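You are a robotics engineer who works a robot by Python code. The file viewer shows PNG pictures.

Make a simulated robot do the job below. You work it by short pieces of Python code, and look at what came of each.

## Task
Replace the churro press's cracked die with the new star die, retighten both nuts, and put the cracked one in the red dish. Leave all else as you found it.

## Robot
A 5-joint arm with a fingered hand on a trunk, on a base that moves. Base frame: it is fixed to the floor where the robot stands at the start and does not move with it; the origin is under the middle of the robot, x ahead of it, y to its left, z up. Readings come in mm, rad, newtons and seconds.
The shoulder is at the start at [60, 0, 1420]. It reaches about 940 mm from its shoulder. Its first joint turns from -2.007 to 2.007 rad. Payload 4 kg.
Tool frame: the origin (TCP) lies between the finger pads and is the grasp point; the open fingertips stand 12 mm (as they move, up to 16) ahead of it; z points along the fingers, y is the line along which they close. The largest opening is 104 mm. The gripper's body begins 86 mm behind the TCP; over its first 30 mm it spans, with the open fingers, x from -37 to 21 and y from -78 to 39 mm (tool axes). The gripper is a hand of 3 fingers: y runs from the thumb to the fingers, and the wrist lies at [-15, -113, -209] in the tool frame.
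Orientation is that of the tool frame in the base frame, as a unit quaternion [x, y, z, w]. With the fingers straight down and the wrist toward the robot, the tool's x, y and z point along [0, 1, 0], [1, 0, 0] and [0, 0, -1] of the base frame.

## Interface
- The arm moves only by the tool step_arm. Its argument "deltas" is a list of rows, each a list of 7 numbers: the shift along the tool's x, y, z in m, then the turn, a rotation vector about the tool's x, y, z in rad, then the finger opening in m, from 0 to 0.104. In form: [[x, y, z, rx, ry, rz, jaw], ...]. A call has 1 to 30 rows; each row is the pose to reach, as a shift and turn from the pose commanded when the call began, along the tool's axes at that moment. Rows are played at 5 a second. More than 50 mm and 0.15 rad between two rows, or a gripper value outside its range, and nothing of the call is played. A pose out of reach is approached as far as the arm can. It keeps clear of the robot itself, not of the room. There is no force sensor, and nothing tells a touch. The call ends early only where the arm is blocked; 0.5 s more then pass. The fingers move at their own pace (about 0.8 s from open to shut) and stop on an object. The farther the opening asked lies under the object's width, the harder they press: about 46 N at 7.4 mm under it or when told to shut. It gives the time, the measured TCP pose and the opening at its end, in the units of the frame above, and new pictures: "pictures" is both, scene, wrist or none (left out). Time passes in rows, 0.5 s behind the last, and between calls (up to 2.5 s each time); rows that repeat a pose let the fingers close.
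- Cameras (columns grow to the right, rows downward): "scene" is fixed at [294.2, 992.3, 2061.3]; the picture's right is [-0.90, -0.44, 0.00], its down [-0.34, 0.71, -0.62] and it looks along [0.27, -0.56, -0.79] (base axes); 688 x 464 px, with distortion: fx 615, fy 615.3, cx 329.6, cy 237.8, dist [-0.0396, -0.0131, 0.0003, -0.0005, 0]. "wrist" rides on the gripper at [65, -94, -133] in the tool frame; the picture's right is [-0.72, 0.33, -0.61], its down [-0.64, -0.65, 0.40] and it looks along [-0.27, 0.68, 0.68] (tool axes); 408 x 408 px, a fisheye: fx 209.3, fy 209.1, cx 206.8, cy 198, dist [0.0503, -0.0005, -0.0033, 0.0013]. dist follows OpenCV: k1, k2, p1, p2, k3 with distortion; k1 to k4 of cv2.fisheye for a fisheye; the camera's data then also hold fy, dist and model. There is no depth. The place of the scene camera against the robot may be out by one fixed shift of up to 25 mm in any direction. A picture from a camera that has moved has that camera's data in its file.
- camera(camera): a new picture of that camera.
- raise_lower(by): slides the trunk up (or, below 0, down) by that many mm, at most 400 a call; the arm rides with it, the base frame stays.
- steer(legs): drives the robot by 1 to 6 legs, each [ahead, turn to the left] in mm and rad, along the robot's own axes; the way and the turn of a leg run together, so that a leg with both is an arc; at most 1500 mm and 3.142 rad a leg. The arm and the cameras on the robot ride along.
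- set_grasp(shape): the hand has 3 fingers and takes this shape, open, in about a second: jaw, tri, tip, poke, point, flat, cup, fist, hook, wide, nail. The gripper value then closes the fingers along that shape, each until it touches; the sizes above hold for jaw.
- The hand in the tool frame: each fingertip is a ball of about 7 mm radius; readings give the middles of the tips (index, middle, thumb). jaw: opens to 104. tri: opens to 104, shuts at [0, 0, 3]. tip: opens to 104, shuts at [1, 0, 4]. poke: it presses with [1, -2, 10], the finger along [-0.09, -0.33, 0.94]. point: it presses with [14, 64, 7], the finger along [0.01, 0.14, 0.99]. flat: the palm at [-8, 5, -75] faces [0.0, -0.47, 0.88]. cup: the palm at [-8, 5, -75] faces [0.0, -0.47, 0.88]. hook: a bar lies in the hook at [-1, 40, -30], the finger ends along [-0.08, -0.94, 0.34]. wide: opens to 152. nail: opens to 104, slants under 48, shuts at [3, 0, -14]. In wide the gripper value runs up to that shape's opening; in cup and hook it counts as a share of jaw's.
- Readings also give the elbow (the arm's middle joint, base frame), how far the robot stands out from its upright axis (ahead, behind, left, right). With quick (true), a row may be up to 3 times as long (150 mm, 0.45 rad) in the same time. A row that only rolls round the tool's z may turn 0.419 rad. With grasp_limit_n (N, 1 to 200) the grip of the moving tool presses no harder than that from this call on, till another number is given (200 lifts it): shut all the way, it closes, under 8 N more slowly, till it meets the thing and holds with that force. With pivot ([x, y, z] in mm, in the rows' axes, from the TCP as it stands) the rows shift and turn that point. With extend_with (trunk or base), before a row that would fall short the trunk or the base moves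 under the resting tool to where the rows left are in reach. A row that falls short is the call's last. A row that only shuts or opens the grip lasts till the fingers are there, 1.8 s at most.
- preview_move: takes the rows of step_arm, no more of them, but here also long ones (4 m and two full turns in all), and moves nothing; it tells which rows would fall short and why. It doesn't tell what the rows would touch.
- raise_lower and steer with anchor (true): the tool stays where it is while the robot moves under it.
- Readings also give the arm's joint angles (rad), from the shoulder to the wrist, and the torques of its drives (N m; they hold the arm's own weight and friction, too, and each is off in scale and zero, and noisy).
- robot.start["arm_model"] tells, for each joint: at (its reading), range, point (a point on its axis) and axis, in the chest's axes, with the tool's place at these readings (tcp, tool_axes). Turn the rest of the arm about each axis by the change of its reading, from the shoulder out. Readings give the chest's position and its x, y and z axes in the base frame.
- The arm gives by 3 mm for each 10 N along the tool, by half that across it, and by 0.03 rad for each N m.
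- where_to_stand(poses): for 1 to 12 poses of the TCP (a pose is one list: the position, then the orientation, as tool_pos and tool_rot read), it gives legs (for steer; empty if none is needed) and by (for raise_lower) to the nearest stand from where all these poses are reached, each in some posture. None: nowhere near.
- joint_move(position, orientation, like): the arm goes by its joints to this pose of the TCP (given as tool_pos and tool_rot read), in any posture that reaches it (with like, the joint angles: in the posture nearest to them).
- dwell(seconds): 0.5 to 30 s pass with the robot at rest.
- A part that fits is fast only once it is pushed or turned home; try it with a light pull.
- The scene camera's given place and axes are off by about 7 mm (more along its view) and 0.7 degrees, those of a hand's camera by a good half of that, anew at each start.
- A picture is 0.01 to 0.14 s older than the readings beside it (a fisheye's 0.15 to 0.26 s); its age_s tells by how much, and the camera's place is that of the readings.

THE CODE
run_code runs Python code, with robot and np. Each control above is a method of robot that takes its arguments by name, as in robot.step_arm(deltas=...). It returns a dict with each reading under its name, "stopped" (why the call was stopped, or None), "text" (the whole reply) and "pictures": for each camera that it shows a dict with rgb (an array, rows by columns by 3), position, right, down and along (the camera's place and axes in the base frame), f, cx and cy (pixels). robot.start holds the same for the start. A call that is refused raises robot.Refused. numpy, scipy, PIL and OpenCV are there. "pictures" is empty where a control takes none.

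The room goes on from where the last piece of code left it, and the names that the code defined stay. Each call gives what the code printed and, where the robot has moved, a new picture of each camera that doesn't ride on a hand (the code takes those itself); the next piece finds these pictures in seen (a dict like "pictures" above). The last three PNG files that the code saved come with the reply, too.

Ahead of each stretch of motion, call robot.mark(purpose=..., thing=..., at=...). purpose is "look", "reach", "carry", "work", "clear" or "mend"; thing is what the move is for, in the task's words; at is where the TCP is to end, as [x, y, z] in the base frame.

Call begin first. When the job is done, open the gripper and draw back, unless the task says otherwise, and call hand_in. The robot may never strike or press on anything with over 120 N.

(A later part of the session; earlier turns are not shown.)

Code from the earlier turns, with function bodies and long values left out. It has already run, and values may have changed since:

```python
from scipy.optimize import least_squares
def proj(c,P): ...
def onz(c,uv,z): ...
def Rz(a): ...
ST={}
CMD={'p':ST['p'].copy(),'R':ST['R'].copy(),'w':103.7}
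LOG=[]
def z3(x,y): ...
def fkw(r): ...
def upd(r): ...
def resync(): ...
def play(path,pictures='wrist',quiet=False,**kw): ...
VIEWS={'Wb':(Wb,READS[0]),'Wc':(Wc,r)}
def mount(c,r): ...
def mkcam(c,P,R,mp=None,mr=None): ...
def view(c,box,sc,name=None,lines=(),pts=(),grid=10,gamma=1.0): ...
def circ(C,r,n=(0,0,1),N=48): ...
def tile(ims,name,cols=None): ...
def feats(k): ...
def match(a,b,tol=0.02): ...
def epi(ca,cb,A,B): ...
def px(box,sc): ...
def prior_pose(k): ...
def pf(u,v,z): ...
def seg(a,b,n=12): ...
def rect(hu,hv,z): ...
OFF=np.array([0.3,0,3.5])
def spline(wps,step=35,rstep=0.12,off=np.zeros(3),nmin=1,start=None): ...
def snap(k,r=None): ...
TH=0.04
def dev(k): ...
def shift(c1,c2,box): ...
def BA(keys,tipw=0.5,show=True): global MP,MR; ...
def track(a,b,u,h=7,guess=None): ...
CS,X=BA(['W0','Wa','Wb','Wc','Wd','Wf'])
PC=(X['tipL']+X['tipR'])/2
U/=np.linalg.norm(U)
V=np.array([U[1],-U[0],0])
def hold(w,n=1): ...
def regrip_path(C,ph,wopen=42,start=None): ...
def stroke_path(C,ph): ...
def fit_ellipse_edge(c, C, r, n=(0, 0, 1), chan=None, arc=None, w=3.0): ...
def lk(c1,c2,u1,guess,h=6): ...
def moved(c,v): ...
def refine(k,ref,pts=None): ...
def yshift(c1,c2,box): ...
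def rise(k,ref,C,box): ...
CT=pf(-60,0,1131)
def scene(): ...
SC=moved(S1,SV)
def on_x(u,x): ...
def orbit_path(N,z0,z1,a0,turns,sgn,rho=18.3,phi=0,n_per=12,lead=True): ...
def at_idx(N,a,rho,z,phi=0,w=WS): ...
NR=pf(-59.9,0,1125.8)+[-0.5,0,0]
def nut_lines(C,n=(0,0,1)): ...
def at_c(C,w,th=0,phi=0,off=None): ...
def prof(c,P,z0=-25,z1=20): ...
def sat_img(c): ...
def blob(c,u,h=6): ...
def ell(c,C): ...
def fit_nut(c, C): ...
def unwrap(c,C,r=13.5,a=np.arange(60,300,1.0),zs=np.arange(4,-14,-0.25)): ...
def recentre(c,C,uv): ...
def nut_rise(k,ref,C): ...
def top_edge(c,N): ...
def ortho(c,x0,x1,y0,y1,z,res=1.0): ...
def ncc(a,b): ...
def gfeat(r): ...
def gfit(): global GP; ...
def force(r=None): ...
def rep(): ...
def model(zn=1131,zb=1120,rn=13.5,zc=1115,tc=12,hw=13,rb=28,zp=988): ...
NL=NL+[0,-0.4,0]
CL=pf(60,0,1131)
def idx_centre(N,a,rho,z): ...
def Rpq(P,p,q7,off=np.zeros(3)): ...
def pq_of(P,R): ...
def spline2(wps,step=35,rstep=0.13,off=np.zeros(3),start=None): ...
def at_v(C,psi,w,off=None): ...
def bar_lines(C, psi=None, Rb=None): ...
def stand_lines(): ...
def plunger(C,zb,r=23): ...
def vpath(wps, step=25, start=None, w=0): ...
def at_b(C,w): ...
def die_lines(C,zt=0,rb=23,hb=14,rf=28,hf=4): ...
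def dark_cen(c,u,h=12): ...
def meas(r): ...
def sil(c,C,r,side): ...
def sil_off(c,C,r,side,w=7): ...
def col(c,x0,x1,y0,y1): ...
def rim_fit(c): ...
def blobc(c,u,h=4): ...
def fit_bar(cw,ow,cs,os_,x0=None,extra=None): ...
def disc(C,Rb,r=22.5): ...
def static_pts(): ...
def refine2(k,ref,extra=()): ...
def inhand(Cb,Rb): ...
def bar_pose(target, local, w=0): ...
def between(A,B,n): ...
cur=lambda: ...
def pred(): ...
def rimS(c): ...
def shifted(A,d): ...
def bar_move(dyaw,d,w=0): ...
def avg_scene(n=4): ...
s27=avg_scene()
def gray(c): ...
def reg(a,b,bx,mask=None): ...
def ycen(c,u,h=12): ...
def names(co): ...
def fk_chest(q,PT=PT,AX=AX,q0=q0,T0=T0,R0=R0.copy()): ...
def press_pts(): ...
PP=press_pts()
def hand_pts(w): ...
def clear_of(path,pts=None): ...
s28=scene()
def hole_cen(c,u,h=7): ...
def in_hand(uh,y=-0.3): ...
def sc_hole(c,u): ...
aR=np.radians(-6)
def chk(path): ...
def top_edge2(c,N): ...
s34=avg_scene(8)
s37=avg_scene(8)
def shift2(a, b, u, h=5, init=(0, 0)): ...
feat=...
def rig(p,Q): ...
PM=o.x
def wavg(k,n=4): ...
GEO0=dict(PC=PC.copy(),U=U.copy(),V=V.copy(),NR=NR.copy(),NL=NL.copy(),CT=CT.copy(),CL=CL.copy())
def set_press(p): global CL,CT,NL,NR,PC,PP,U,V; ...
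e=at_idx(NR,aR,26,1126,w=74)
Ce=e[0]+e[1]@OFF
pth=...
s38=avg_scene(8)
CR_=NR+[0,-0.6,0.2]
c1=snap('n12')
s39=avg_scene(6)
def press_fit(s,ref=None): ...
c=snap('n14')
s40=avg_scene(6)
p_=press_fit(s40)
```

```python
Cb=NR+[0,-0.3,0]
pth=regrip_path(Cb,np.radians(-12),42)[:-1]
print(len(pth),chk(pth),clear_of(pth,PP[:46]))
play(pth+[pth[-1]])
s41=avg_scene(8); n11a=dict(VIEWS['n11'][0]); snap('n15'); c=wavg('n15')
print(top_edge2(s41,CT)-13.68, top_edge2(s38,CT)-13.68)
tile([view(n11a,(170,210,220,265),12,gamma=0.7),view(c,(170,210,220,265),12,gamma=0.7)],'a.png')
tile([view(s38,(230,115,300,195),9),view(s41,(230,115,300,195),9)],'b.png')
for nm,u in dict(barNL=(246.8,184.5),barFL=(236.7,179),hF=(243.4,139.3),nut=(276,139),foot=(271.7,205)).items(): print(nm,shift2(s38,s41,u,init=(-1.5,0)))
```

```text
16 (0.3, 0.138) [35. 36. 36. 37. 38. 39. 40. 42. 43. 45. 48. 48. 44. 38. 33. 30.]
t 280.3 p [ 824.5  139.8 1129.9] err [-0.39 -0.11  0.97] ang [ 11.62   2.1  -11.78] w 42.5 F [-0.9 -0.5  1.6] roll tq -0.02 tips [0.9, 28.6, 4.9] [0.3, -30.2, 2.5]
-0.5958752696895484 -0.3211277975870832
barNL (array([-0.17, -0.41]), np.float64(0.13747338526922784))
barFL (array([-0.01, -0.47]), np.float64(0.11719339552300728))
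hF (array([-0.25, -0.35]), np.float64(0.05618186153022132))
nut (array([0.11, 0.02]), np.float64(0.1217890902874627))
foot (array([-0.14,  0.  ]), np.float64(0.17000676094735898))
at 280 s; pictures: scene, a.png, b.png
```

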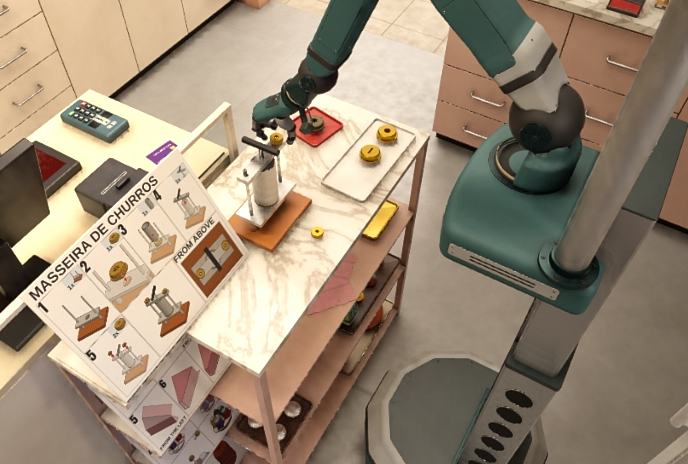

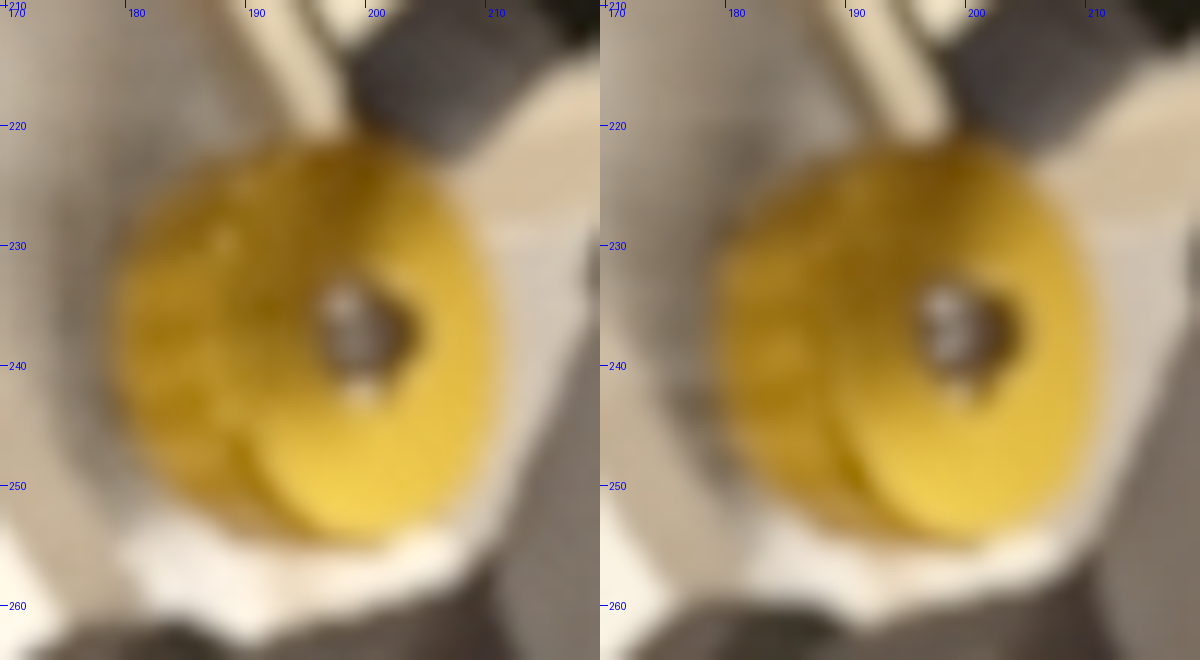

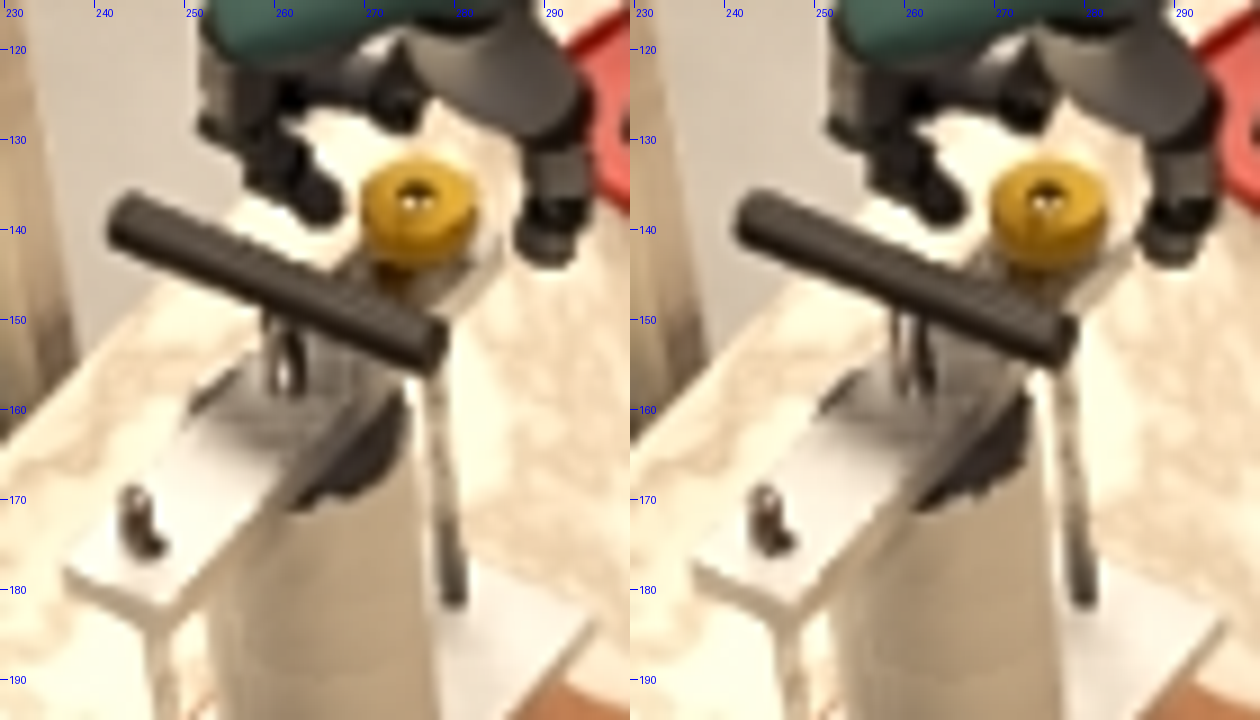

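```python
cA=CS['n11']; cB=wavg('n15',6)
pts={'tipL':pf(60,0,1133),'footL':pf(60,0,990),'footR':pf(-60,0,990),'bR':rig(PM,X['bR']) if False else None,'barNL':pf(76,-13,1109),'barNR':pf(-76,-13,1109),'barMid':pf(40,-13,1109),'holeL':pf(60,-2,1115),'hN':pf(0,-44,1152),'hF':pf(0,44,1152),'nut':CT-[0,0,3],'foot':pf(0,-28,992),'plNR':pf(-74,-35,988),'plNL':pf(74,-35,988)}
for k,P_ in pts.items():
    if P_ is None: continue
    u=proj(cA,P_).ravel(); d,e=shift2(cA,cB,u,h=6,init=(-1.5,0)); J=np.array([proj(cA,P_+a).ravel()-u for a in np.eye(3)])
    print(k,u.round(0),d.round(2),round(e,2),'per mm x,y,z',J.round(2).tolist())
tile([view(cA,(70,110,230,280),4),view(cB,(70,110,230,280),4)],'a.png')
tile([view(c_,(185,222,215,252),9,gamma=0.7) for c_ in (LOG[5][1]['pictures']['wrist'],LOG[7][1]['pictures']['wrist'],LOG[9][1]['pictures']['wrist'],CS['n12'],cB)],'b.png')
```

```text
tipL [128. 103.] [-0.23  0.54] 0.35 per mm x,y,z [[0.96, -0.26], [-0.62, -1.06], [0.64, -0.71]]
footL [ 77. 167.] [-0.26  0.69] 0.05 per mm x,y,z [[0.63, -0.34], [-0.39, -0.66], [0.19, -0.28]]
footR [123. 247.] [0.32 0.43] 0.12 per mm x,y,z [[0.51, -0.48], [-0.45, -0.58], [0.32, -0.04]]
barNL [ 94. 106.] [0.96 0.13] 0.11 per mm x,y,z [[0.99, -0.29], [-0.54, -0.97], [0.44, -0.68]]
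barNR [182. 263.] [ 1.13 -1.49] 0.1 per mm x,y,z [[0.62, -0.79], [-0.62, -0.82], [0.75, -0.01]]
barMid [112. 143.] [ 0.28 -1.62] 0.06 per mm x,y,z [[0.95, -0.43], [-0.63, -1.05], [0.51, -0.54]]
holeL [115. 115.] [0.93 0.07] 0.2 per mm x,y,z [[0.93, -0.31], [-0.58, -1.0], [0.53, -0.63]]
hN [133. 189.] [3.28 0.79] 0.16 per mm x,y,z [[1.25, -0.87], [-0.99, -1.52], [0.86, -0.49]]
hF [211. 146.] [ 0.88 -0.06] 0.19 per mm x,y,z [[0.53, -0.36], [-0.57, -1.01], [0.87, -0.44]]
nut [196. 237.] [-0.04  0.15] 0.15 per mm x,y,z [[0.6, -0.76], [-0.62, -0.93], [0.85, -0.13]]
foot [ 82. 219.] [0.07 0.97] 0.21 per mm x,y,z [[0.63, -0.46], [-0.47, -0.68], [0.2, -0.13]]
plNR [109. 272.] [0.3  0.56] 0.07 per mm x,y,z [[0.54, -0.53], [-0.49, -0.58], [0.29, 0.04]]
plNL [ 47. 169.] [-0.27  0.94] 0.07 per mm x,y,z [[0.69, -0.37], [-0.4, -0.69], [0.1, -0.29]]
at 280 s; pictures: a.png, b.png
```

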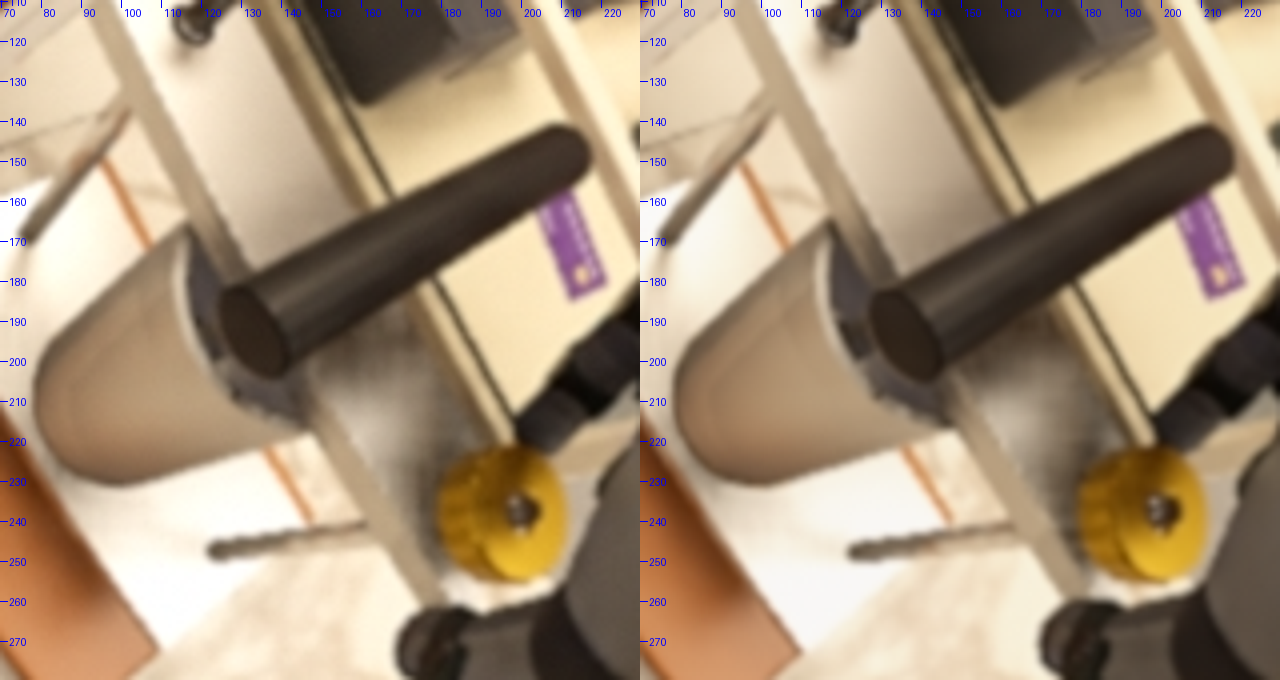

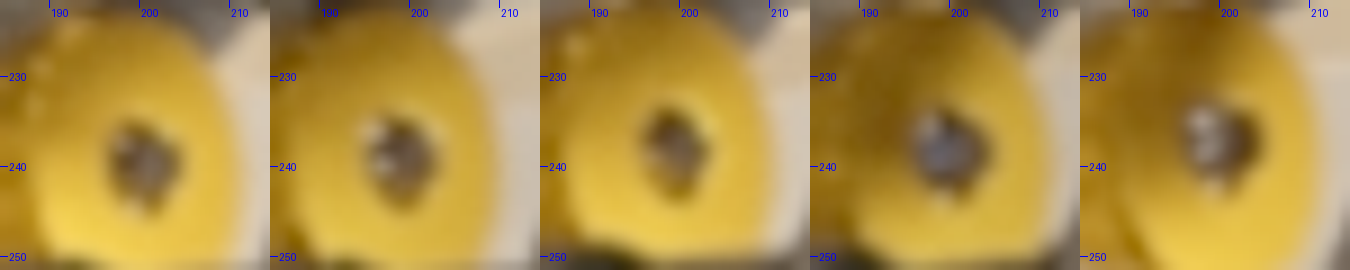

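```python
for k in ('u9','u10','u11'):
    c_=CS[k]; u=hole_cen(c_,proj(c_,np.array([700.5,195.6,934])).ravel(),5); print(k,onz(c_,u,934))
print('scene',onz(s41,hole_cen(s41,(316.7,230.8),4),934),'right was',onz(s28,hole_cen(s28,(331.5,209.3),4),934))
HL=np.array([701.0,194.6,952])
pth=spline([(Cb+[-3,0,22],0.02,np.radians(-6),44),([790,143,1165],0,0,46),([730,160,1130],0,0,46),([703,190,1030],0,0,46),(HL,0,0,46)],off=OFF,step=32)
print(len(pth),chk(pth),clear_of(pth))
robot.mark(purpose='reach',thing='left nut',at=[float(v) for v in at_c([701,194.6,927],46)[0]])
play(pth+[pth[-1]])
snap('m1'); c=wavg('m1'); uh=hole_cen(c,(182,245)); print(uh,onz(c,uh,934))
def cmd_cam(c): return mkcam(c,CMD['p']+[-0.7,0.3,1.1],CMD['R'])
print('by command pose',onz(cmd_cam(c),uh,934))
P_,R_,_=at_c([699,122.6,952],46); print('right nut by command pose',onz(mkcam(c,P_+[-0.7,0.3,1.1],R_),np.array([181.3,246.27]),934))
tile([view(c,(150,200,230,285),7),view(CS['n1'],(150,200,230,285),7)],'a.png')
```

```text
u9 [700.99 195.42 934.  ]
u10 [701.23 195.66 934.  ]
u11 [701.9  196.06 934.  ]
scene [700.76 196.79 934.  ] right was [697.91 122.32 934.  ]
13 (34.3, 0.137) [15. 20. 20. 25. 38. 40. 32. 32. 37. 42. 40. 31. 31.]
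t 283.3 p [700.5 196.  957.1] err [-0.42  0.99  1.54] ang [-0.16  0.08  0.24] w 43.9 F [-0.8  1.8  2.3] roll tq -0.06 tips [0.9, 28.6, 4.9] [0.3, -30.2, 2.5]
[177.42 246.26] [696.35 199.02 934.  ]
by command pose [695.92 197.79 934.  ]
right nut by command pose [696.28 122.87 934.  ]
at 283 s; pictures: scene, a.png
```

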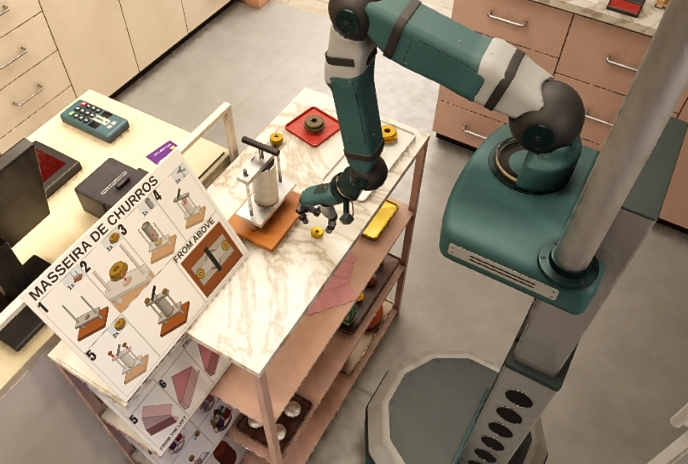

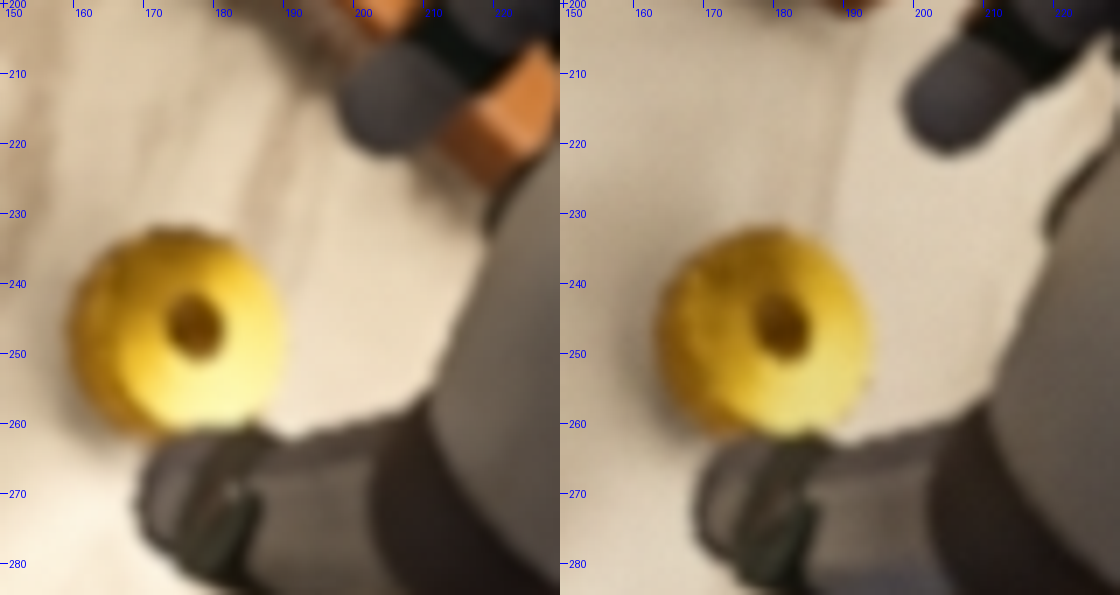

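```python
NLT=np.array([700.8,194.8,927.3])
play([at_c(NLT+[0,0,15],44),at_c(NLT+[0,0,6],42),at_c(NLT+[0,0,1],40),at_c(NLT,40),at_c(NLT,0)],grasp_limit_n=9)
c=snap('m2'); uh=hole_cen(c,(198,237)); ihL=in_hand(uh); print(uh,ihL)
tile([view(LOG[34][1]['pictures']['wrist'],(170,205,240,275),8),view(c,(170,205,240,275),8)],'a.png')
tipL=pf(60,0,1133.8); print(tipL, NL)
HL2=NL+[0.6,0,0]; HL2[2]=1163
pathC=spline([([700.8,194.8,950],0,0,0),([708,215,1070],0,0,0),([745,250,1155],0,0,0),([812,259,1168],0,0,0),(HL2,0,0,0)],off=OFF,step=30)
print(len(pathC),clear_of([(p[0],p[1],22) for p in pathC]))
```

```text
t 285.8 p [700.1 194.9 933.2] err [-0.74  0.65  2.01] ang [-0.16  0.08  0.41] w 21.5 F [-1.5  0.7  2.7] roll tq -0.01 tips [0.7, 16.2, 4.2] [0.6, -21.5, 2.7]
[196.74 239.98] [-1.61 -0.3   1.77]
[ 834.55  259.42 1133.8 ] [ 834.05  258.91 1125.8 ]
12 [33. 31. 40. 37. 30. 22. 14. 31. 43. 32. 26. 26.]
at 286 s; pictures: scene, a.png
```

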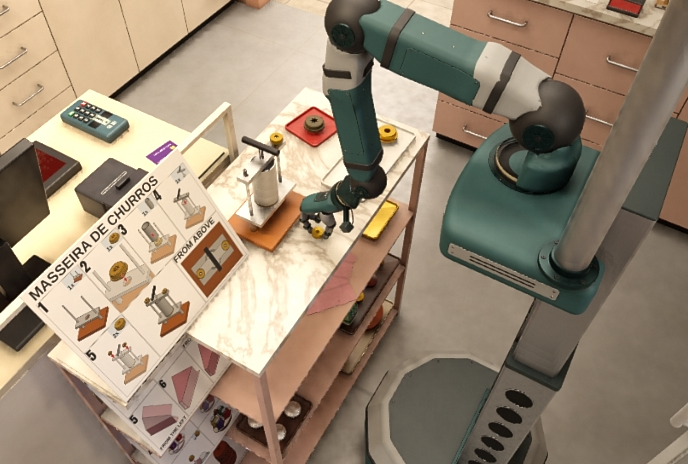

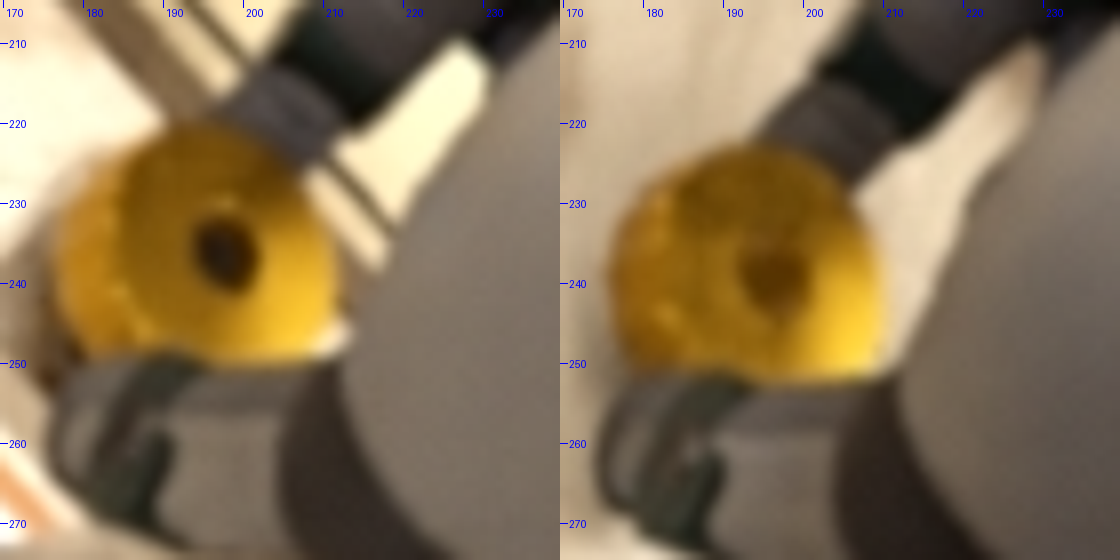

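```python
HL2=NL+[1.6,0.4,0]; HL2[2]=1163
pathC=spline([([700.8,195.5,950],0,0,0),([705,232,1065],0,0,0),([738,259,1155],0,0,0),([808,260,1170],0,0,0),(HL2+[-4,0,1],0,0,0)],off=OFF,step=32)+[at_c(HL2,0)]*2
print(len(pathC),chk(pathC),clear_of([(p[0],p[1],22) for p in pathC]))
robot.mark(purpose='carry',thing='left nut',at=[float(v) for v in at_c([HL2[0],HL2[1],1129],0)[0]])
play(pathC)
snap('m3'); c=wavg('m3'); s42=avg_scene(6); uh=hole_cen(c,(198,237)); ft=ST['r']['fingertips']; ym=(ft[0][1]+ft[2][1])/2; print(uh,ym,in_hand(uh,ym))
tile([view(c,(150,200,230,275),8,lines=stand_lines()),view(s42,(220,135,270,190),12,lines=stand_lines())],'a.png')
tile([view(c,(155,230,195,270),16,gamma=2.0),view(c,(155,230,195,270),16,lines=stand_lines()+[circ(pf(60,0,1115),3),circ(pf(60,0,1115),4.5)],gamma=2.0)],'b.png')
```

```text
13 (44.1, 0.033) [33. 33. 39. 37. 38. 29. 38. 47. 39. 28. 26. 26. 26.]
t 288.7 p [ 835.1  258.3 1168.1] err [-0.48 -0.77  1.34] ang [ 6.81 -0.08 -0.09] w 21.6 F [ 0.   0.9 -1.1] roll tq 0.02 tips [-0.3, 16.3, 4.5] [0.6, -21.5, 2.7]
[196.49 239.2 ] -2.5999999999999996 [ 0.77 -2.6  -2.32]
at 289 s; pictures: scene, a.png, b.png
```

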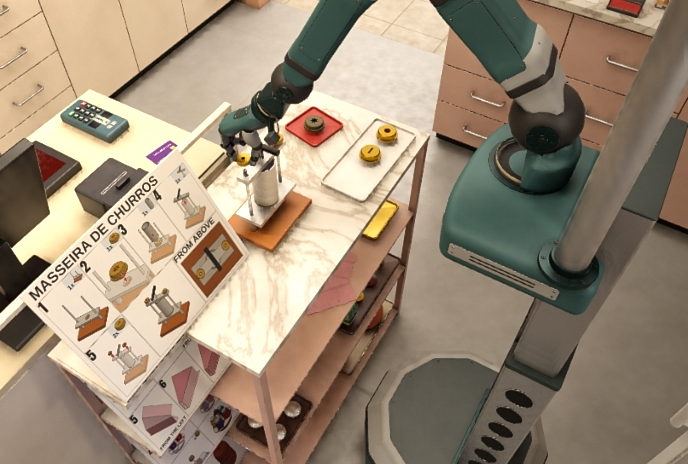

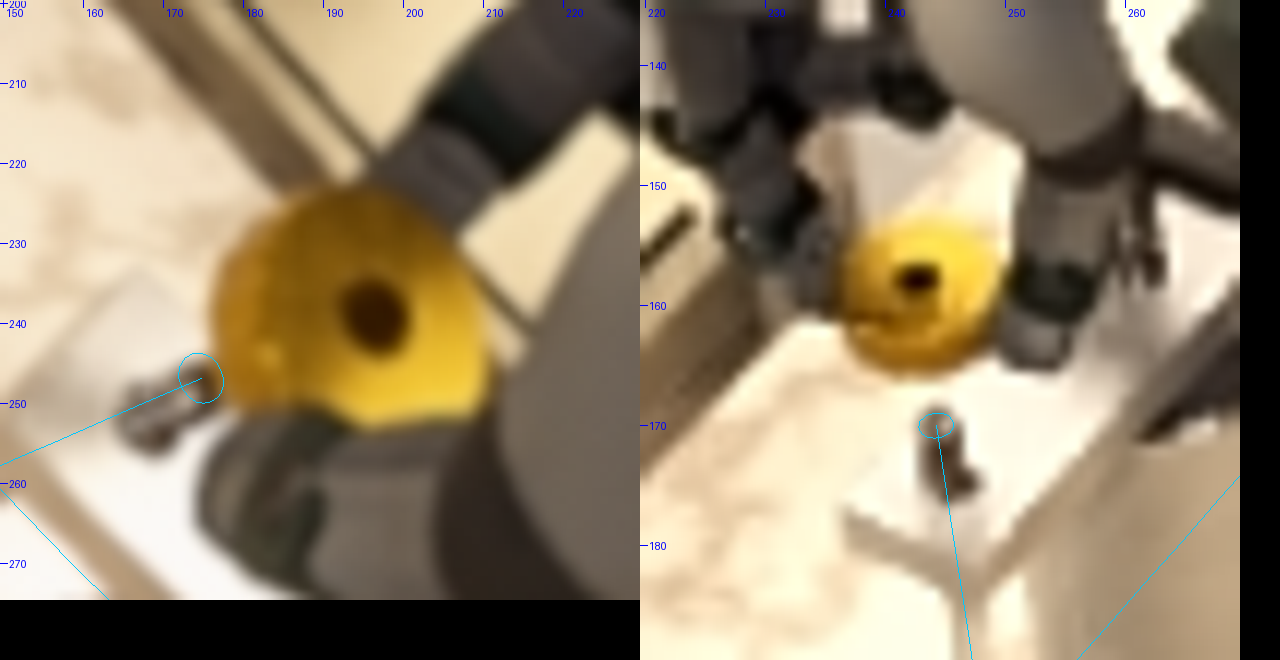

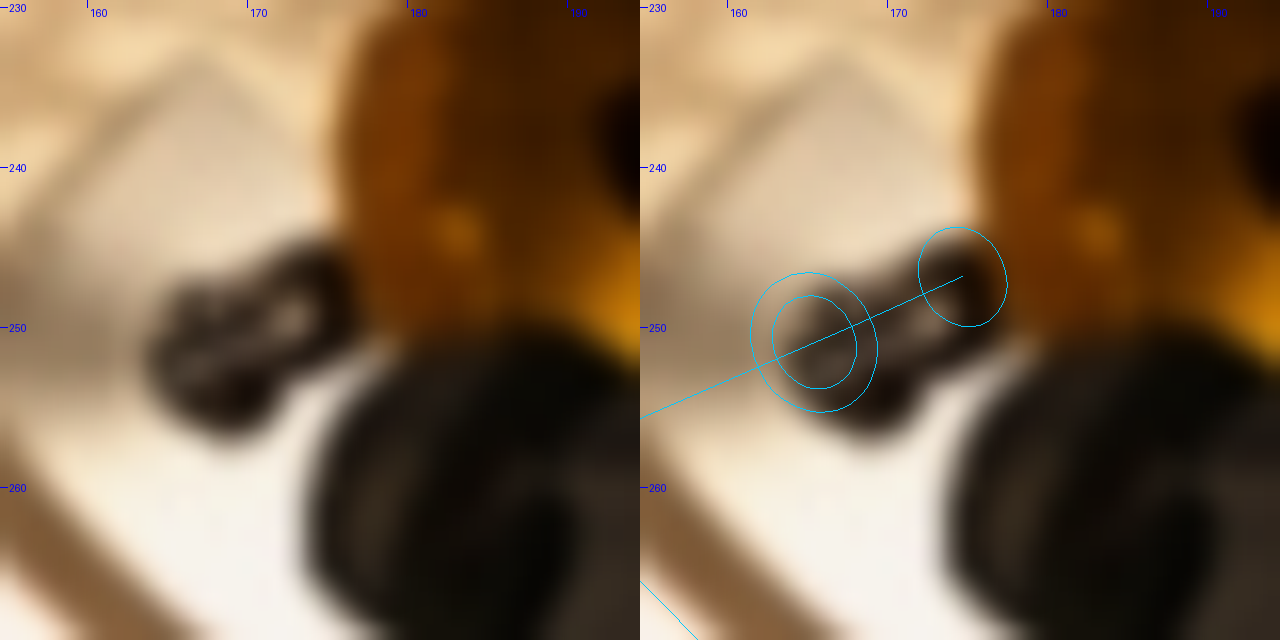

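```python
Pm,Rm=prior_pose('m3'); ih=in_hand(uh,ym); nt=Pm+Rm@ih; print('nut top kin',nt)
print('rod tip wrist',onz(CS['m3'],np.array([175.3,247.6]),1133.8))
us=sc_hole(s42,(242.6,157.7)); print(us,[onz(s42,us,z) for z in (1169,1170,1171)])
# rod axis from the scene: original hole of tight left nut moved with the press
d,e=shift2(s27,s42,proj(s27,GEO0['CL']+[0,0,-3]).ravel(),h=4); print(d,e)
P_=onz(SC,sc_hole(SC,(241.9,170)),1132.5); print(P_, onz(s42,proj(SC,P_).ravel()+d,1132.5), 'rigid',(P_-GEO0['PC'])@Rz(PM[2]).T+GEO0['PC']+[PM[0],PM[1],0])
```

```text
nut top kin [ 832.22  258.81 1170.13]
rod tip wrist [ 834.37  258.52 1133.8 ]
[242.64 157.88] [array([ 834.09,  259.18, 1169.  ]), array([ 833.46,  260.01, 1170.  ]), array([ 832.84,  260.83, 1171.  ])]
[ 2.49 -0.03] 0.16189445421432408
[ 839.98  260.98 1132.5 ] [ 835.36  258.64 1132.5 ] rigid [ 835.65  259.13 1132.5 ]
at 289 s; pictures: none, as the robot has not moved
```

```python
AL=np.array([HL2[0]+1.6,HL2[1]-0.6,0]); print(AL)
play([at_c(AL+[0,0,z],0) for z in (1155,1149,1145,1142,1139,1137,1137)])
c=snap('m4'); s43=avg_scene(3); uh=hole_cen(c,(197,239)); ft=ST['r']['fingertips']; print(uh,in_hand(uh,(ft[0][1]+ft[2][1])/2))
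us=sc_hole(s43,proj(s43,np.array([835,259,1143.5])).ravel()); print(us,[onz(s43,us,z) for z in (1142.5,1143.5,1144.5)])
tile([view(c,(150,200,230,275),8),view(s43,(220,135,270,190),12,lines=stand_lines())],'a.png')
```

```text
[837.25 258.71   0.  ]
t 290.2 p [ 836.6  259.2 1142.5] err [-0.74  0.36  2.08] ang [ 6.81 -0.08 -0.09] w 22.2 F [-2.3  0.1  2.1] roll tq 0.01 tips [-0.3, 16.3, 4.5] [0.6, -21.5, 2.7]
[196.67 239.49] [ 0.45 -2.6  -2.15]
[243.7  166.09] [array([ 836.14,  257.09, 1142.5 ]), array([ 835.54,  257.89, 1143.5 ]), array([ 834.93,  258.7 , 1144.5 ])]
at 290 s; pictures: scene, a.png
```

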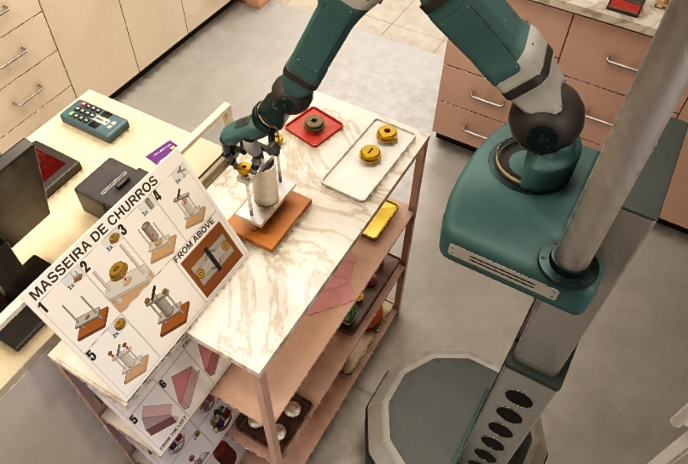

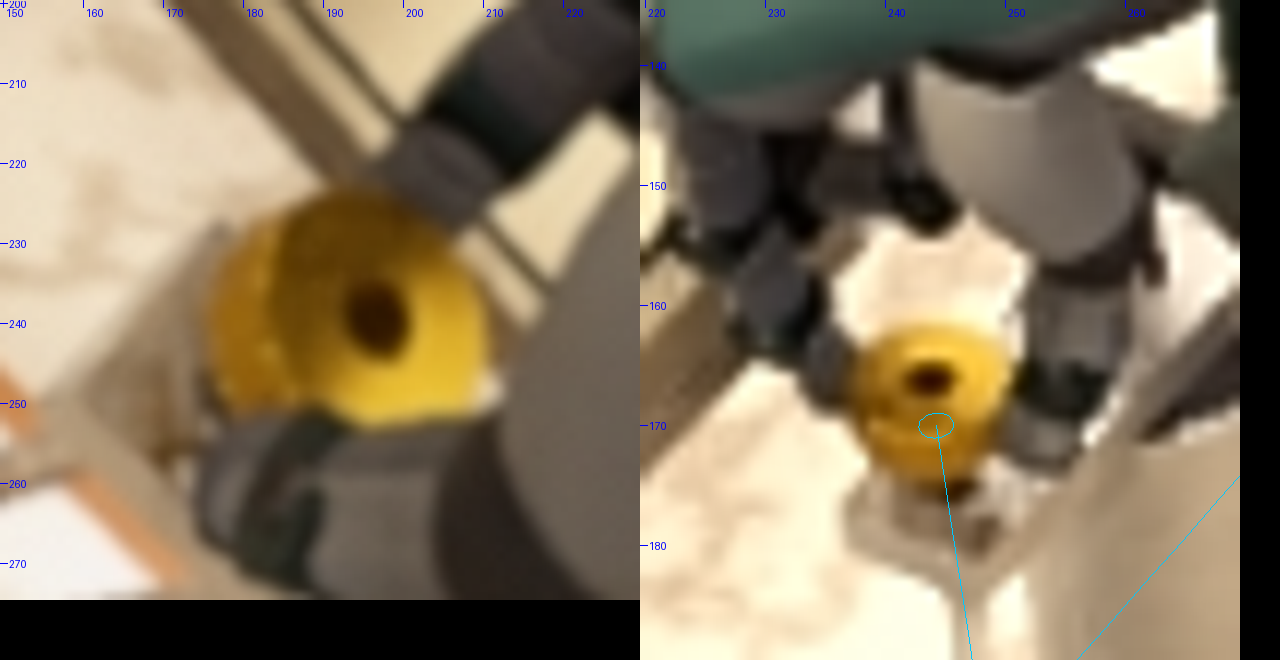

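```python
AL=np.array([837.1,258.8,0])
play([at_c(AL+[0,0,z],0) for z in (1134.5,1132,1130,1128.7)])
s44=avg_scene(4); print(top_edge2(s44,CL)-15.9)
CsL=np.array([836.9,258.1,1128.7])
robot.mark(purpose='work',thing='left nut',at=[float(v) for v in at_c(CsL,0,TH,np.radians(13))[0]])
pth=stroke_path(CsL,np.radians(13)); print(len(pth),chk(pth),clear_of([(p[0],p[1],22) for p in pth],PP[:46]))
play(pth)
c=snap('m5'); s45=avg_scene(4); print(top_edge2(s45,CL)-15.9)
tile([view(c,(150,200,230,275),8),view(s45,(220,135,270,190),12)],'a.png')
print(NL,CL)
```

```text
t 291.1 p [ 834.7  258.6 1136. ] err [-1.66 -0.06  3.36] ang [ 6.81 -0.16 -0.01] w 22.1 F [-3.3  0.9  5.1] roll tq -0.08 tips [-0.3, 16.3, 4.5] [0.6, -21.5, 2.7]
4.729804134382045
4 (0.5, 0.121) [38. 31. 24. 20.]
t 292.3 p [ 836.7  258.1 1135.7] err [0.25 0.54 3.54] ang [-11.93   2.11  13.09] w 22.6 F [-3.6  0.4  4.7] roll tq 0.02 tips [-0.3, 16.3, 4.5] [-1.2, -21.7, 3.3]
4.4898964459550275
[ 834.05  258.91 1125.8 ] [ 834.55  259.42 1131.  ]
at 292 s; pictures: scene, a.png
```

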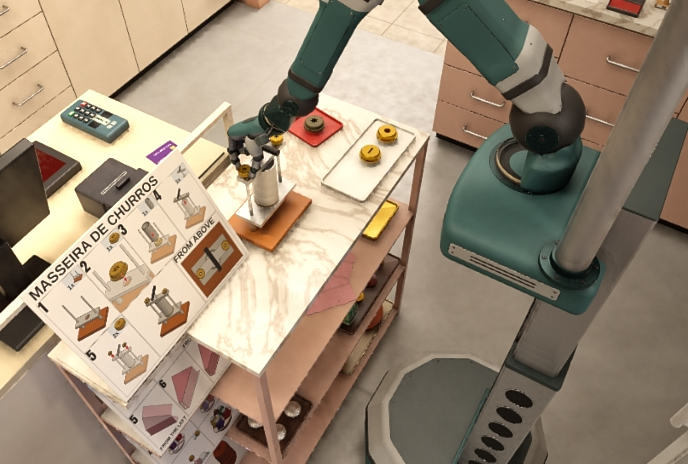

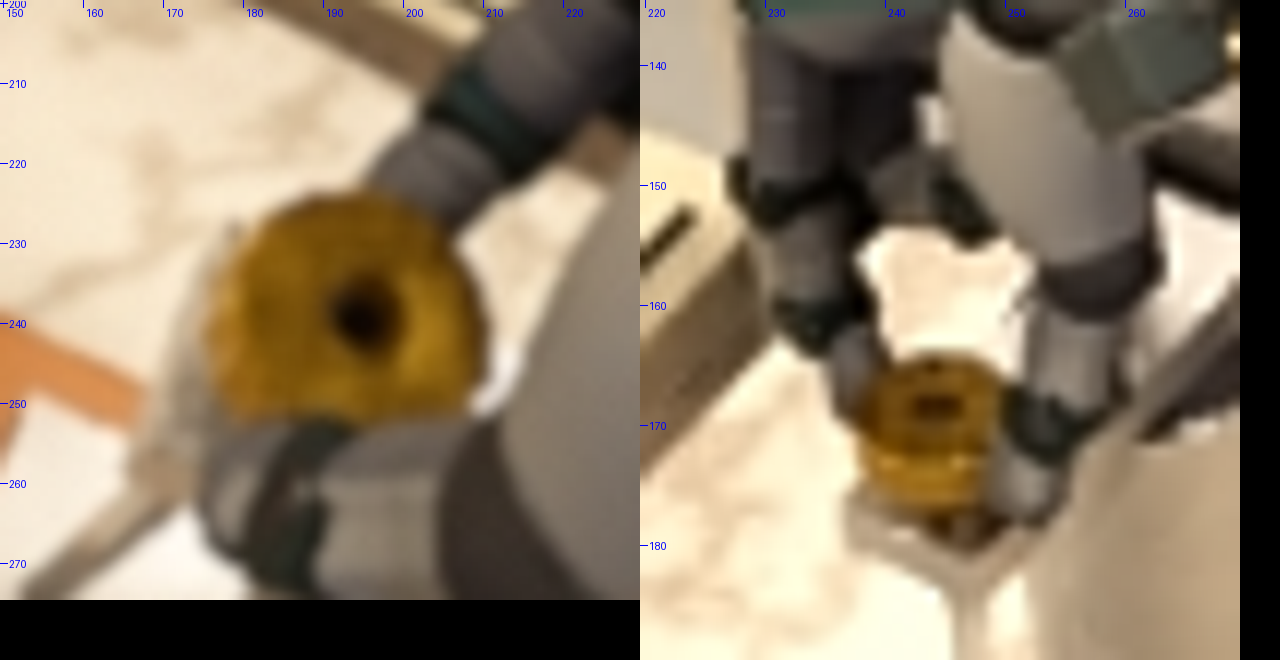

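```python
NL=np.array([834.4,258.6,1125.8]); aL=np.radians(7)
C0=np.array([836.3,258.2,1130.5])
pre=[at_c(C0,42,TH,np.radians(12))]
e=at_idx(NL,aL,36,1130.3); Ce=e[0]+e[1]@OFF
ent=spline([([831,258.5,1130.4],0.015,np.radians(4),58),(Ce,0,0,78)],off=OFF,rstep=0.135,step=10,start=(C0,TH,np.radians(12),42))+[at_idx(NL,aL+0.15,24,1130.3)]
orb=orbit_path(NL,1130.2,1128.4,aL,2,-1,rho=15.8,lead=True); orb[0]=at_idx(NL,aL,17.5,1130.2)
pth=pre+ent+orb; print(len(pth),chk(pth),clear_of(pth,PP[:46]))
play(pth)
s46=avg_scene(6); c=snap('m6')
print(top_edge2(s46,CL)-15.9); p_=press_fit(s46); print(p_[:2],np.degrees(p_[2]))
tile([view(c,(150,180,260,290),6),view(s46,(220,135,270,190),12)],'a.png')
```

```text
31 (12.7, 0.113) [21. 25. 31. 37. 40. 42. 37. 28. 21. 18. 18. 23. 30. 39. 45. 49. 49. 44. 36. 28. 21. 18. 18. 23. 30. 39. 45. 49. 49. 44. 36.]
t 299.5 p [ 805.4  257.3 1135.3] err [1.18 1.57 2.98] ang [ 6.89 -0.41  0.06] w 80.3 F [2.5 2.9 0.4] roll tq -0.08 tips [1.6, 46.9, 3.9] [-0.1, -46.6, 3.0]
2.9155331521424532
[-2.46 -2.21] 1.7519510223715122
at 300 s; pictures: scene, a.png
```

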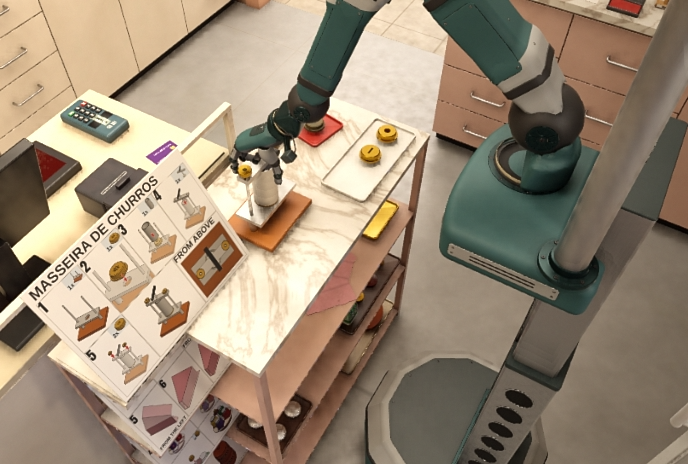

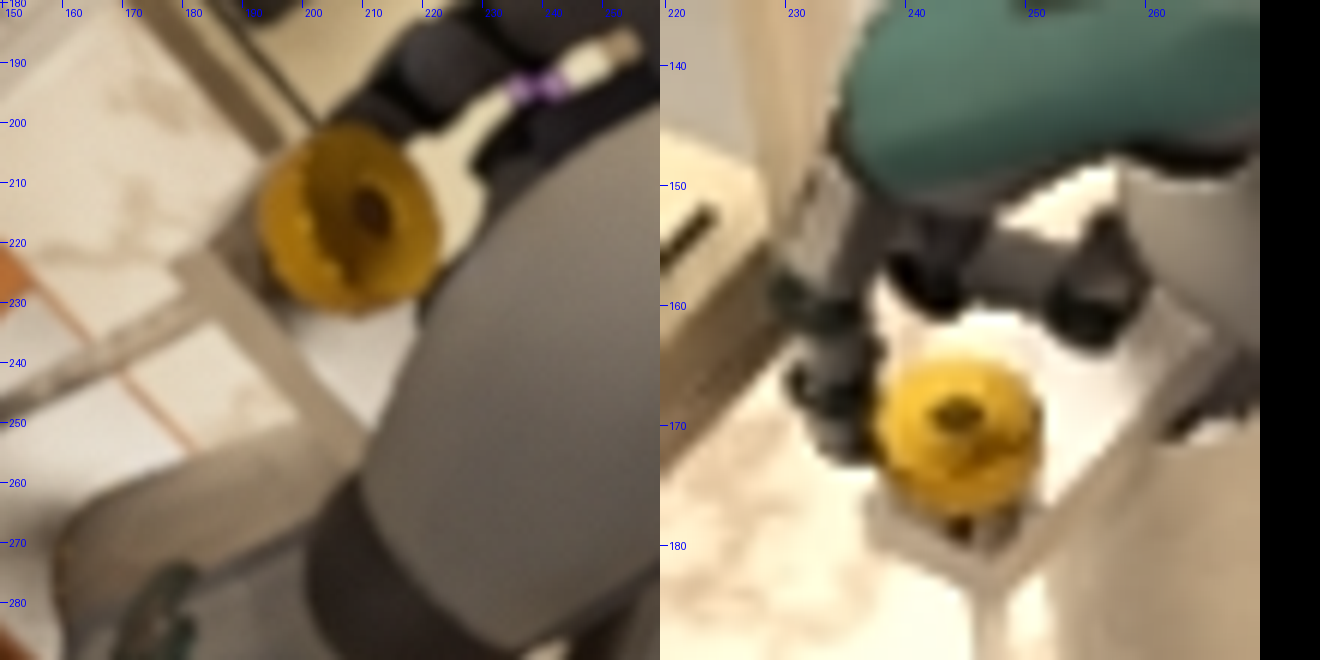

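```python
play(orbit_path(NL,1128.0,1126.6,aL,2,-1,rho=15.8,lead=False))
s47=avg_scene(8); c=snap('m7')
print(top_edge2(s47,CL)-15.9,top_edge2(s47,CT)-13.68); p_=press_fit(s47); print(p_[:2],np.degrees(p_[2]))
for nm,u in dict(barNL=(246.8,184.5),barFL=(236.7,179)).items(): print(nm,shift2(s38,s46,u,h=3,init=(-1.5,0)),shift2(s38,s47,u,h=3,init=(-1.5,0)))
tile([view(c,(150,180,260,290),6),view(s47,(220,135,270,190),12)],'a.png')
```

```text
t 304.8 p [ 804.4  256.4 1131.3] err [-0.11  0.54  1.04] ang [ 6.81 -0.09  0.08] w 79.5 F [0.7 0.2 0.3] roll tq 0.0 tips [-0.5, 49.5, 2.7] [-0.1, -46.6, 3.0]
0.7849377116430407 12.077879469971059
[-2.47 -2.24] 1.7329460326188446
barNL (array([-0.04, -0.37]), np.float64(0.4370407994428026)) (array([-0.26, -0.41]), np.float64(0.4623771788620028))
barFL (array([-3.52,  3.39]), np.float64(0.857309173862689)) (array([ 4.98, -1.34]), np.float64(0.8375730647868415))
at 305 s; pictures: scene, a.png
```

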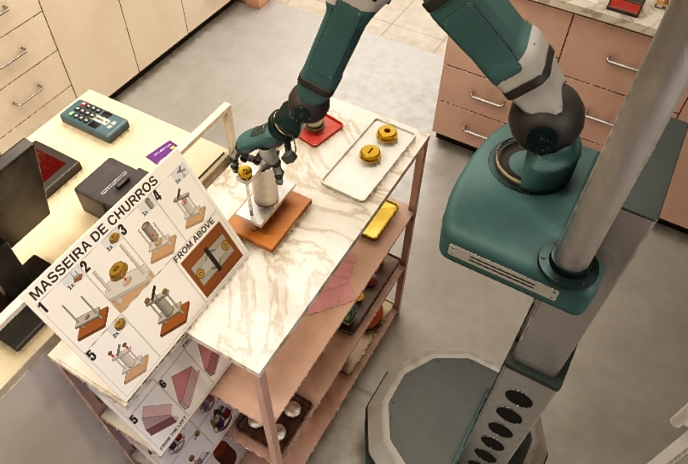

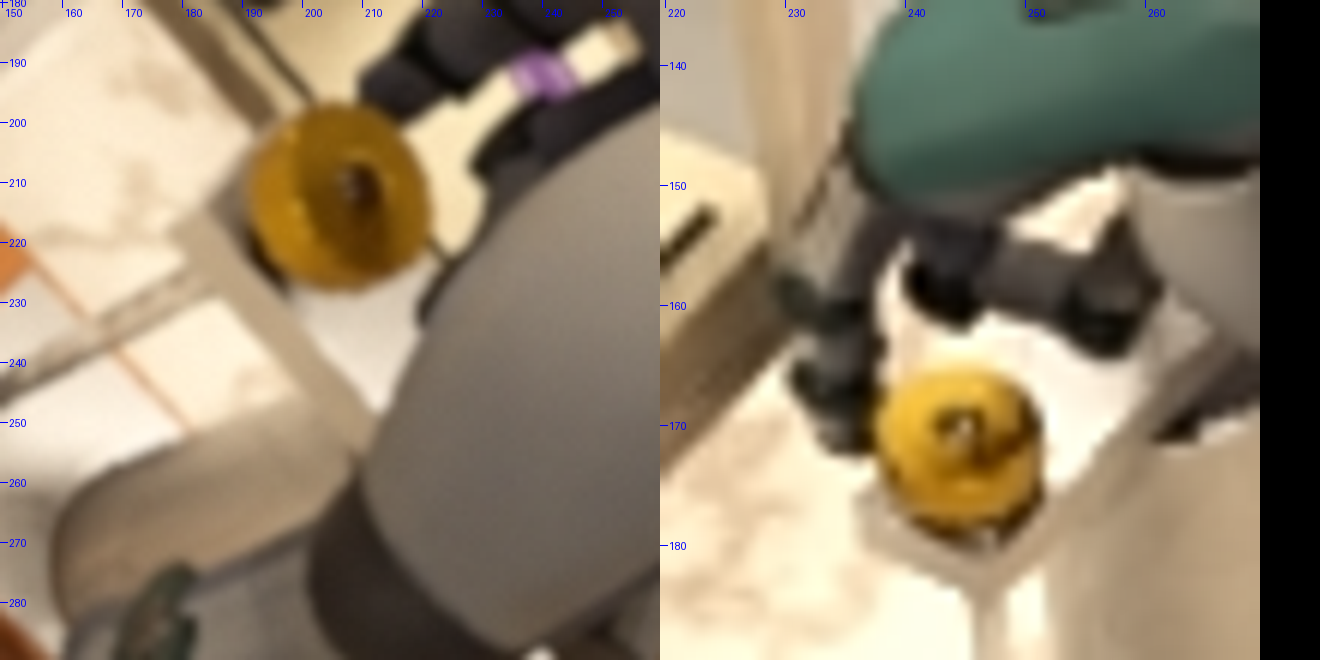

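```python
CL_=np.array([834.4,258.6,1126.3])
e=at_idx(NL,aL,26,1126.6,w=74); Ce=e[0]+e[1]@OFF
pth=[e]+spline([(CL_+[-4,-0.5,0],0.02,np.radians(-12),56),(CL_,TH,np.radians(-27),42)],off=OFF,start=(Ce,0,0,74),step=12,rstep=0.125)
print(len(pth),chk(pth),clear_of(pth,PP[:46]))
robot.mark(purpose='work',thing='left nut',at=[float(v) for v in at_c(CL_,0,TH,np.radians(13))[0]])
play(pth+[(pth[-1][0],pth[-1][1],0)],grasp_limit_n=14); c1=snap('m8')
play(stroke_path(CL_,np.radians(13)))
c=snap('m9'); s48=avg_scene(8)
print(ST['r']['joint torques']); print(top_edge2(s48,CL)-15.9); p_=press_fit(s48); print(p_[:2],np.degrees(p_[2]))
tile([view(c1,(160,195,240,275),6),view(c,(160,195,240,275),6),view(s48,(220,135,270,190),8)],'a.png')
```

```text
8 (10.2, 0.143) [39. 39. 35. 33. 32. 31. 31. 31.]
t 308.6 p [ 834.7  260.1 1130.5] err [1.11 0.49 1.65] ang [ 42.24   2.02 -26.93] w 23.3 F [-0.4  0.8  2.5] roll tq -0.06 tips [0.1, 16.9, 3.9] [-0.2, -20.2, 2.9]
t 311.2 p [ 834.1  256.5 1131.3] err [-0.02 -0.86  1.78] ang [-12.17   2.25  13.32] w 21.8 F [0.3 1.6 0.4] roll tq -0.07 tips [0.3, 18.0, 4.4] [-0.4, -20.9, 2.6]
[0.85, -16.28, -0.16, -4.57, -0.03, -0.58, -0.07]
0.2689791937644639
[-2.46 -2.14] 1.7240406651749391
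at 311 s; pictures: scene, a.png
```

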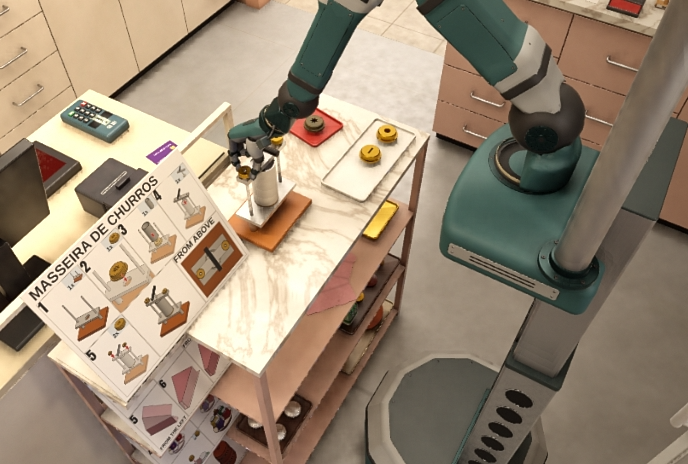

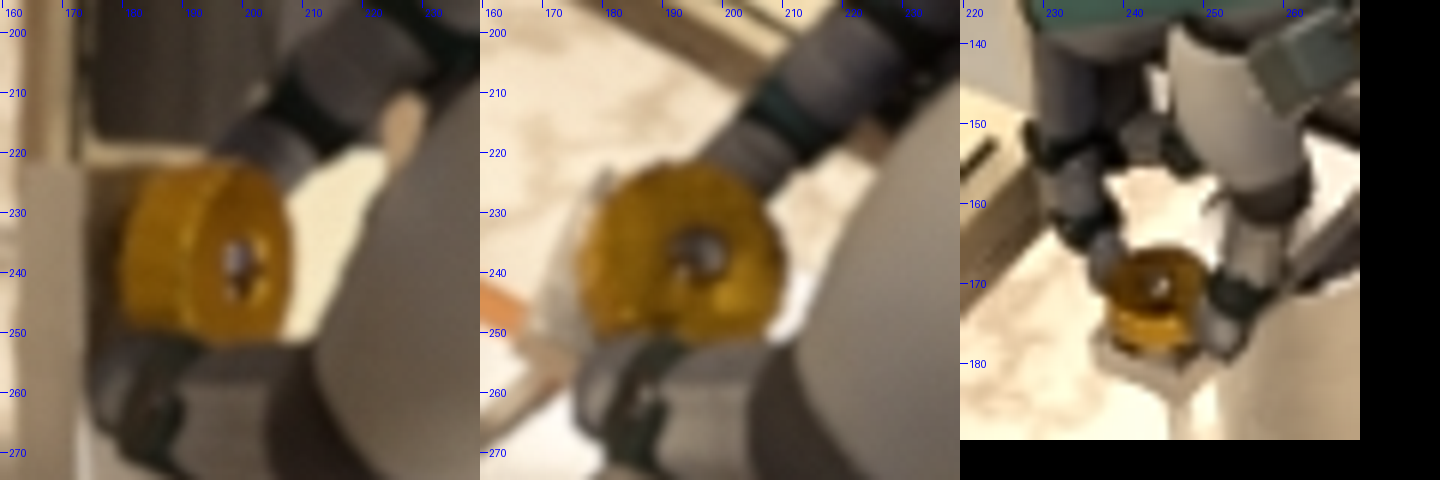

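```python
def left_stroke(f,key,end=13):
    play(regrip_path(CL_,np.radians(-27),40),grasp_limit_n=f); c1=snap(key+'a'); c1=wavg(key+'a',3)
    play(stroke_path(CL_,np.radians(end))); c=snap(key+'b'); s=avg_scene(8)
    print(ST['r']['joint torques'],'rise',round(top_edge2(s,CL)-15.9,2)); p_=press_fit(s); print(p_[:2],np.degrees(p_[2]))
    tile([view(c1,(160,195,240,275),6),view(c,(160,195,240,275),6),view(s,(220,135,270,190),8)],'a.png')
    CS[key+'a']=c1; return s
s49=left_stroke(14,'k2')
tile([view(c_,(172,215,215,260),8,gamma=0.7) for c_ in (LOG[27][1]['pictures']['wrist'],LOG[29][1]['pictures']['wrist'],CS['m8'],CS['k2a'])],'b.png')
```

```text
t 316.0 p [ 832.8  258.7 1130.9] err [-0.22 -0.79  1.56] ang [ 41.91   2.31 -26.73] w 19.7 F [ 3.2  1.3 -0.7] roll tq -0.01 tips [0.3, 18.0, 4.4] [-0.4, -19.1, 3.1]
t 318.6 p [ 834.3  257.3 1130.8] err [ 0.07 -0.48  1.32] ang [-12.09   2.15  13.24] w 22.7 F [-0.6  0.5 -0.1] roll tq 0.03 tips [-0.6, 17.3, 4.6] [0.2, -21.4, 3.0]
[0.31, -16.88, 0.02, -5.36, -0.08, -0.78, 0.03] rise 0.32
[-2.43 -2.16] 1.763198415305253
at 319 s; pictures: scene, a.png, b.png
```

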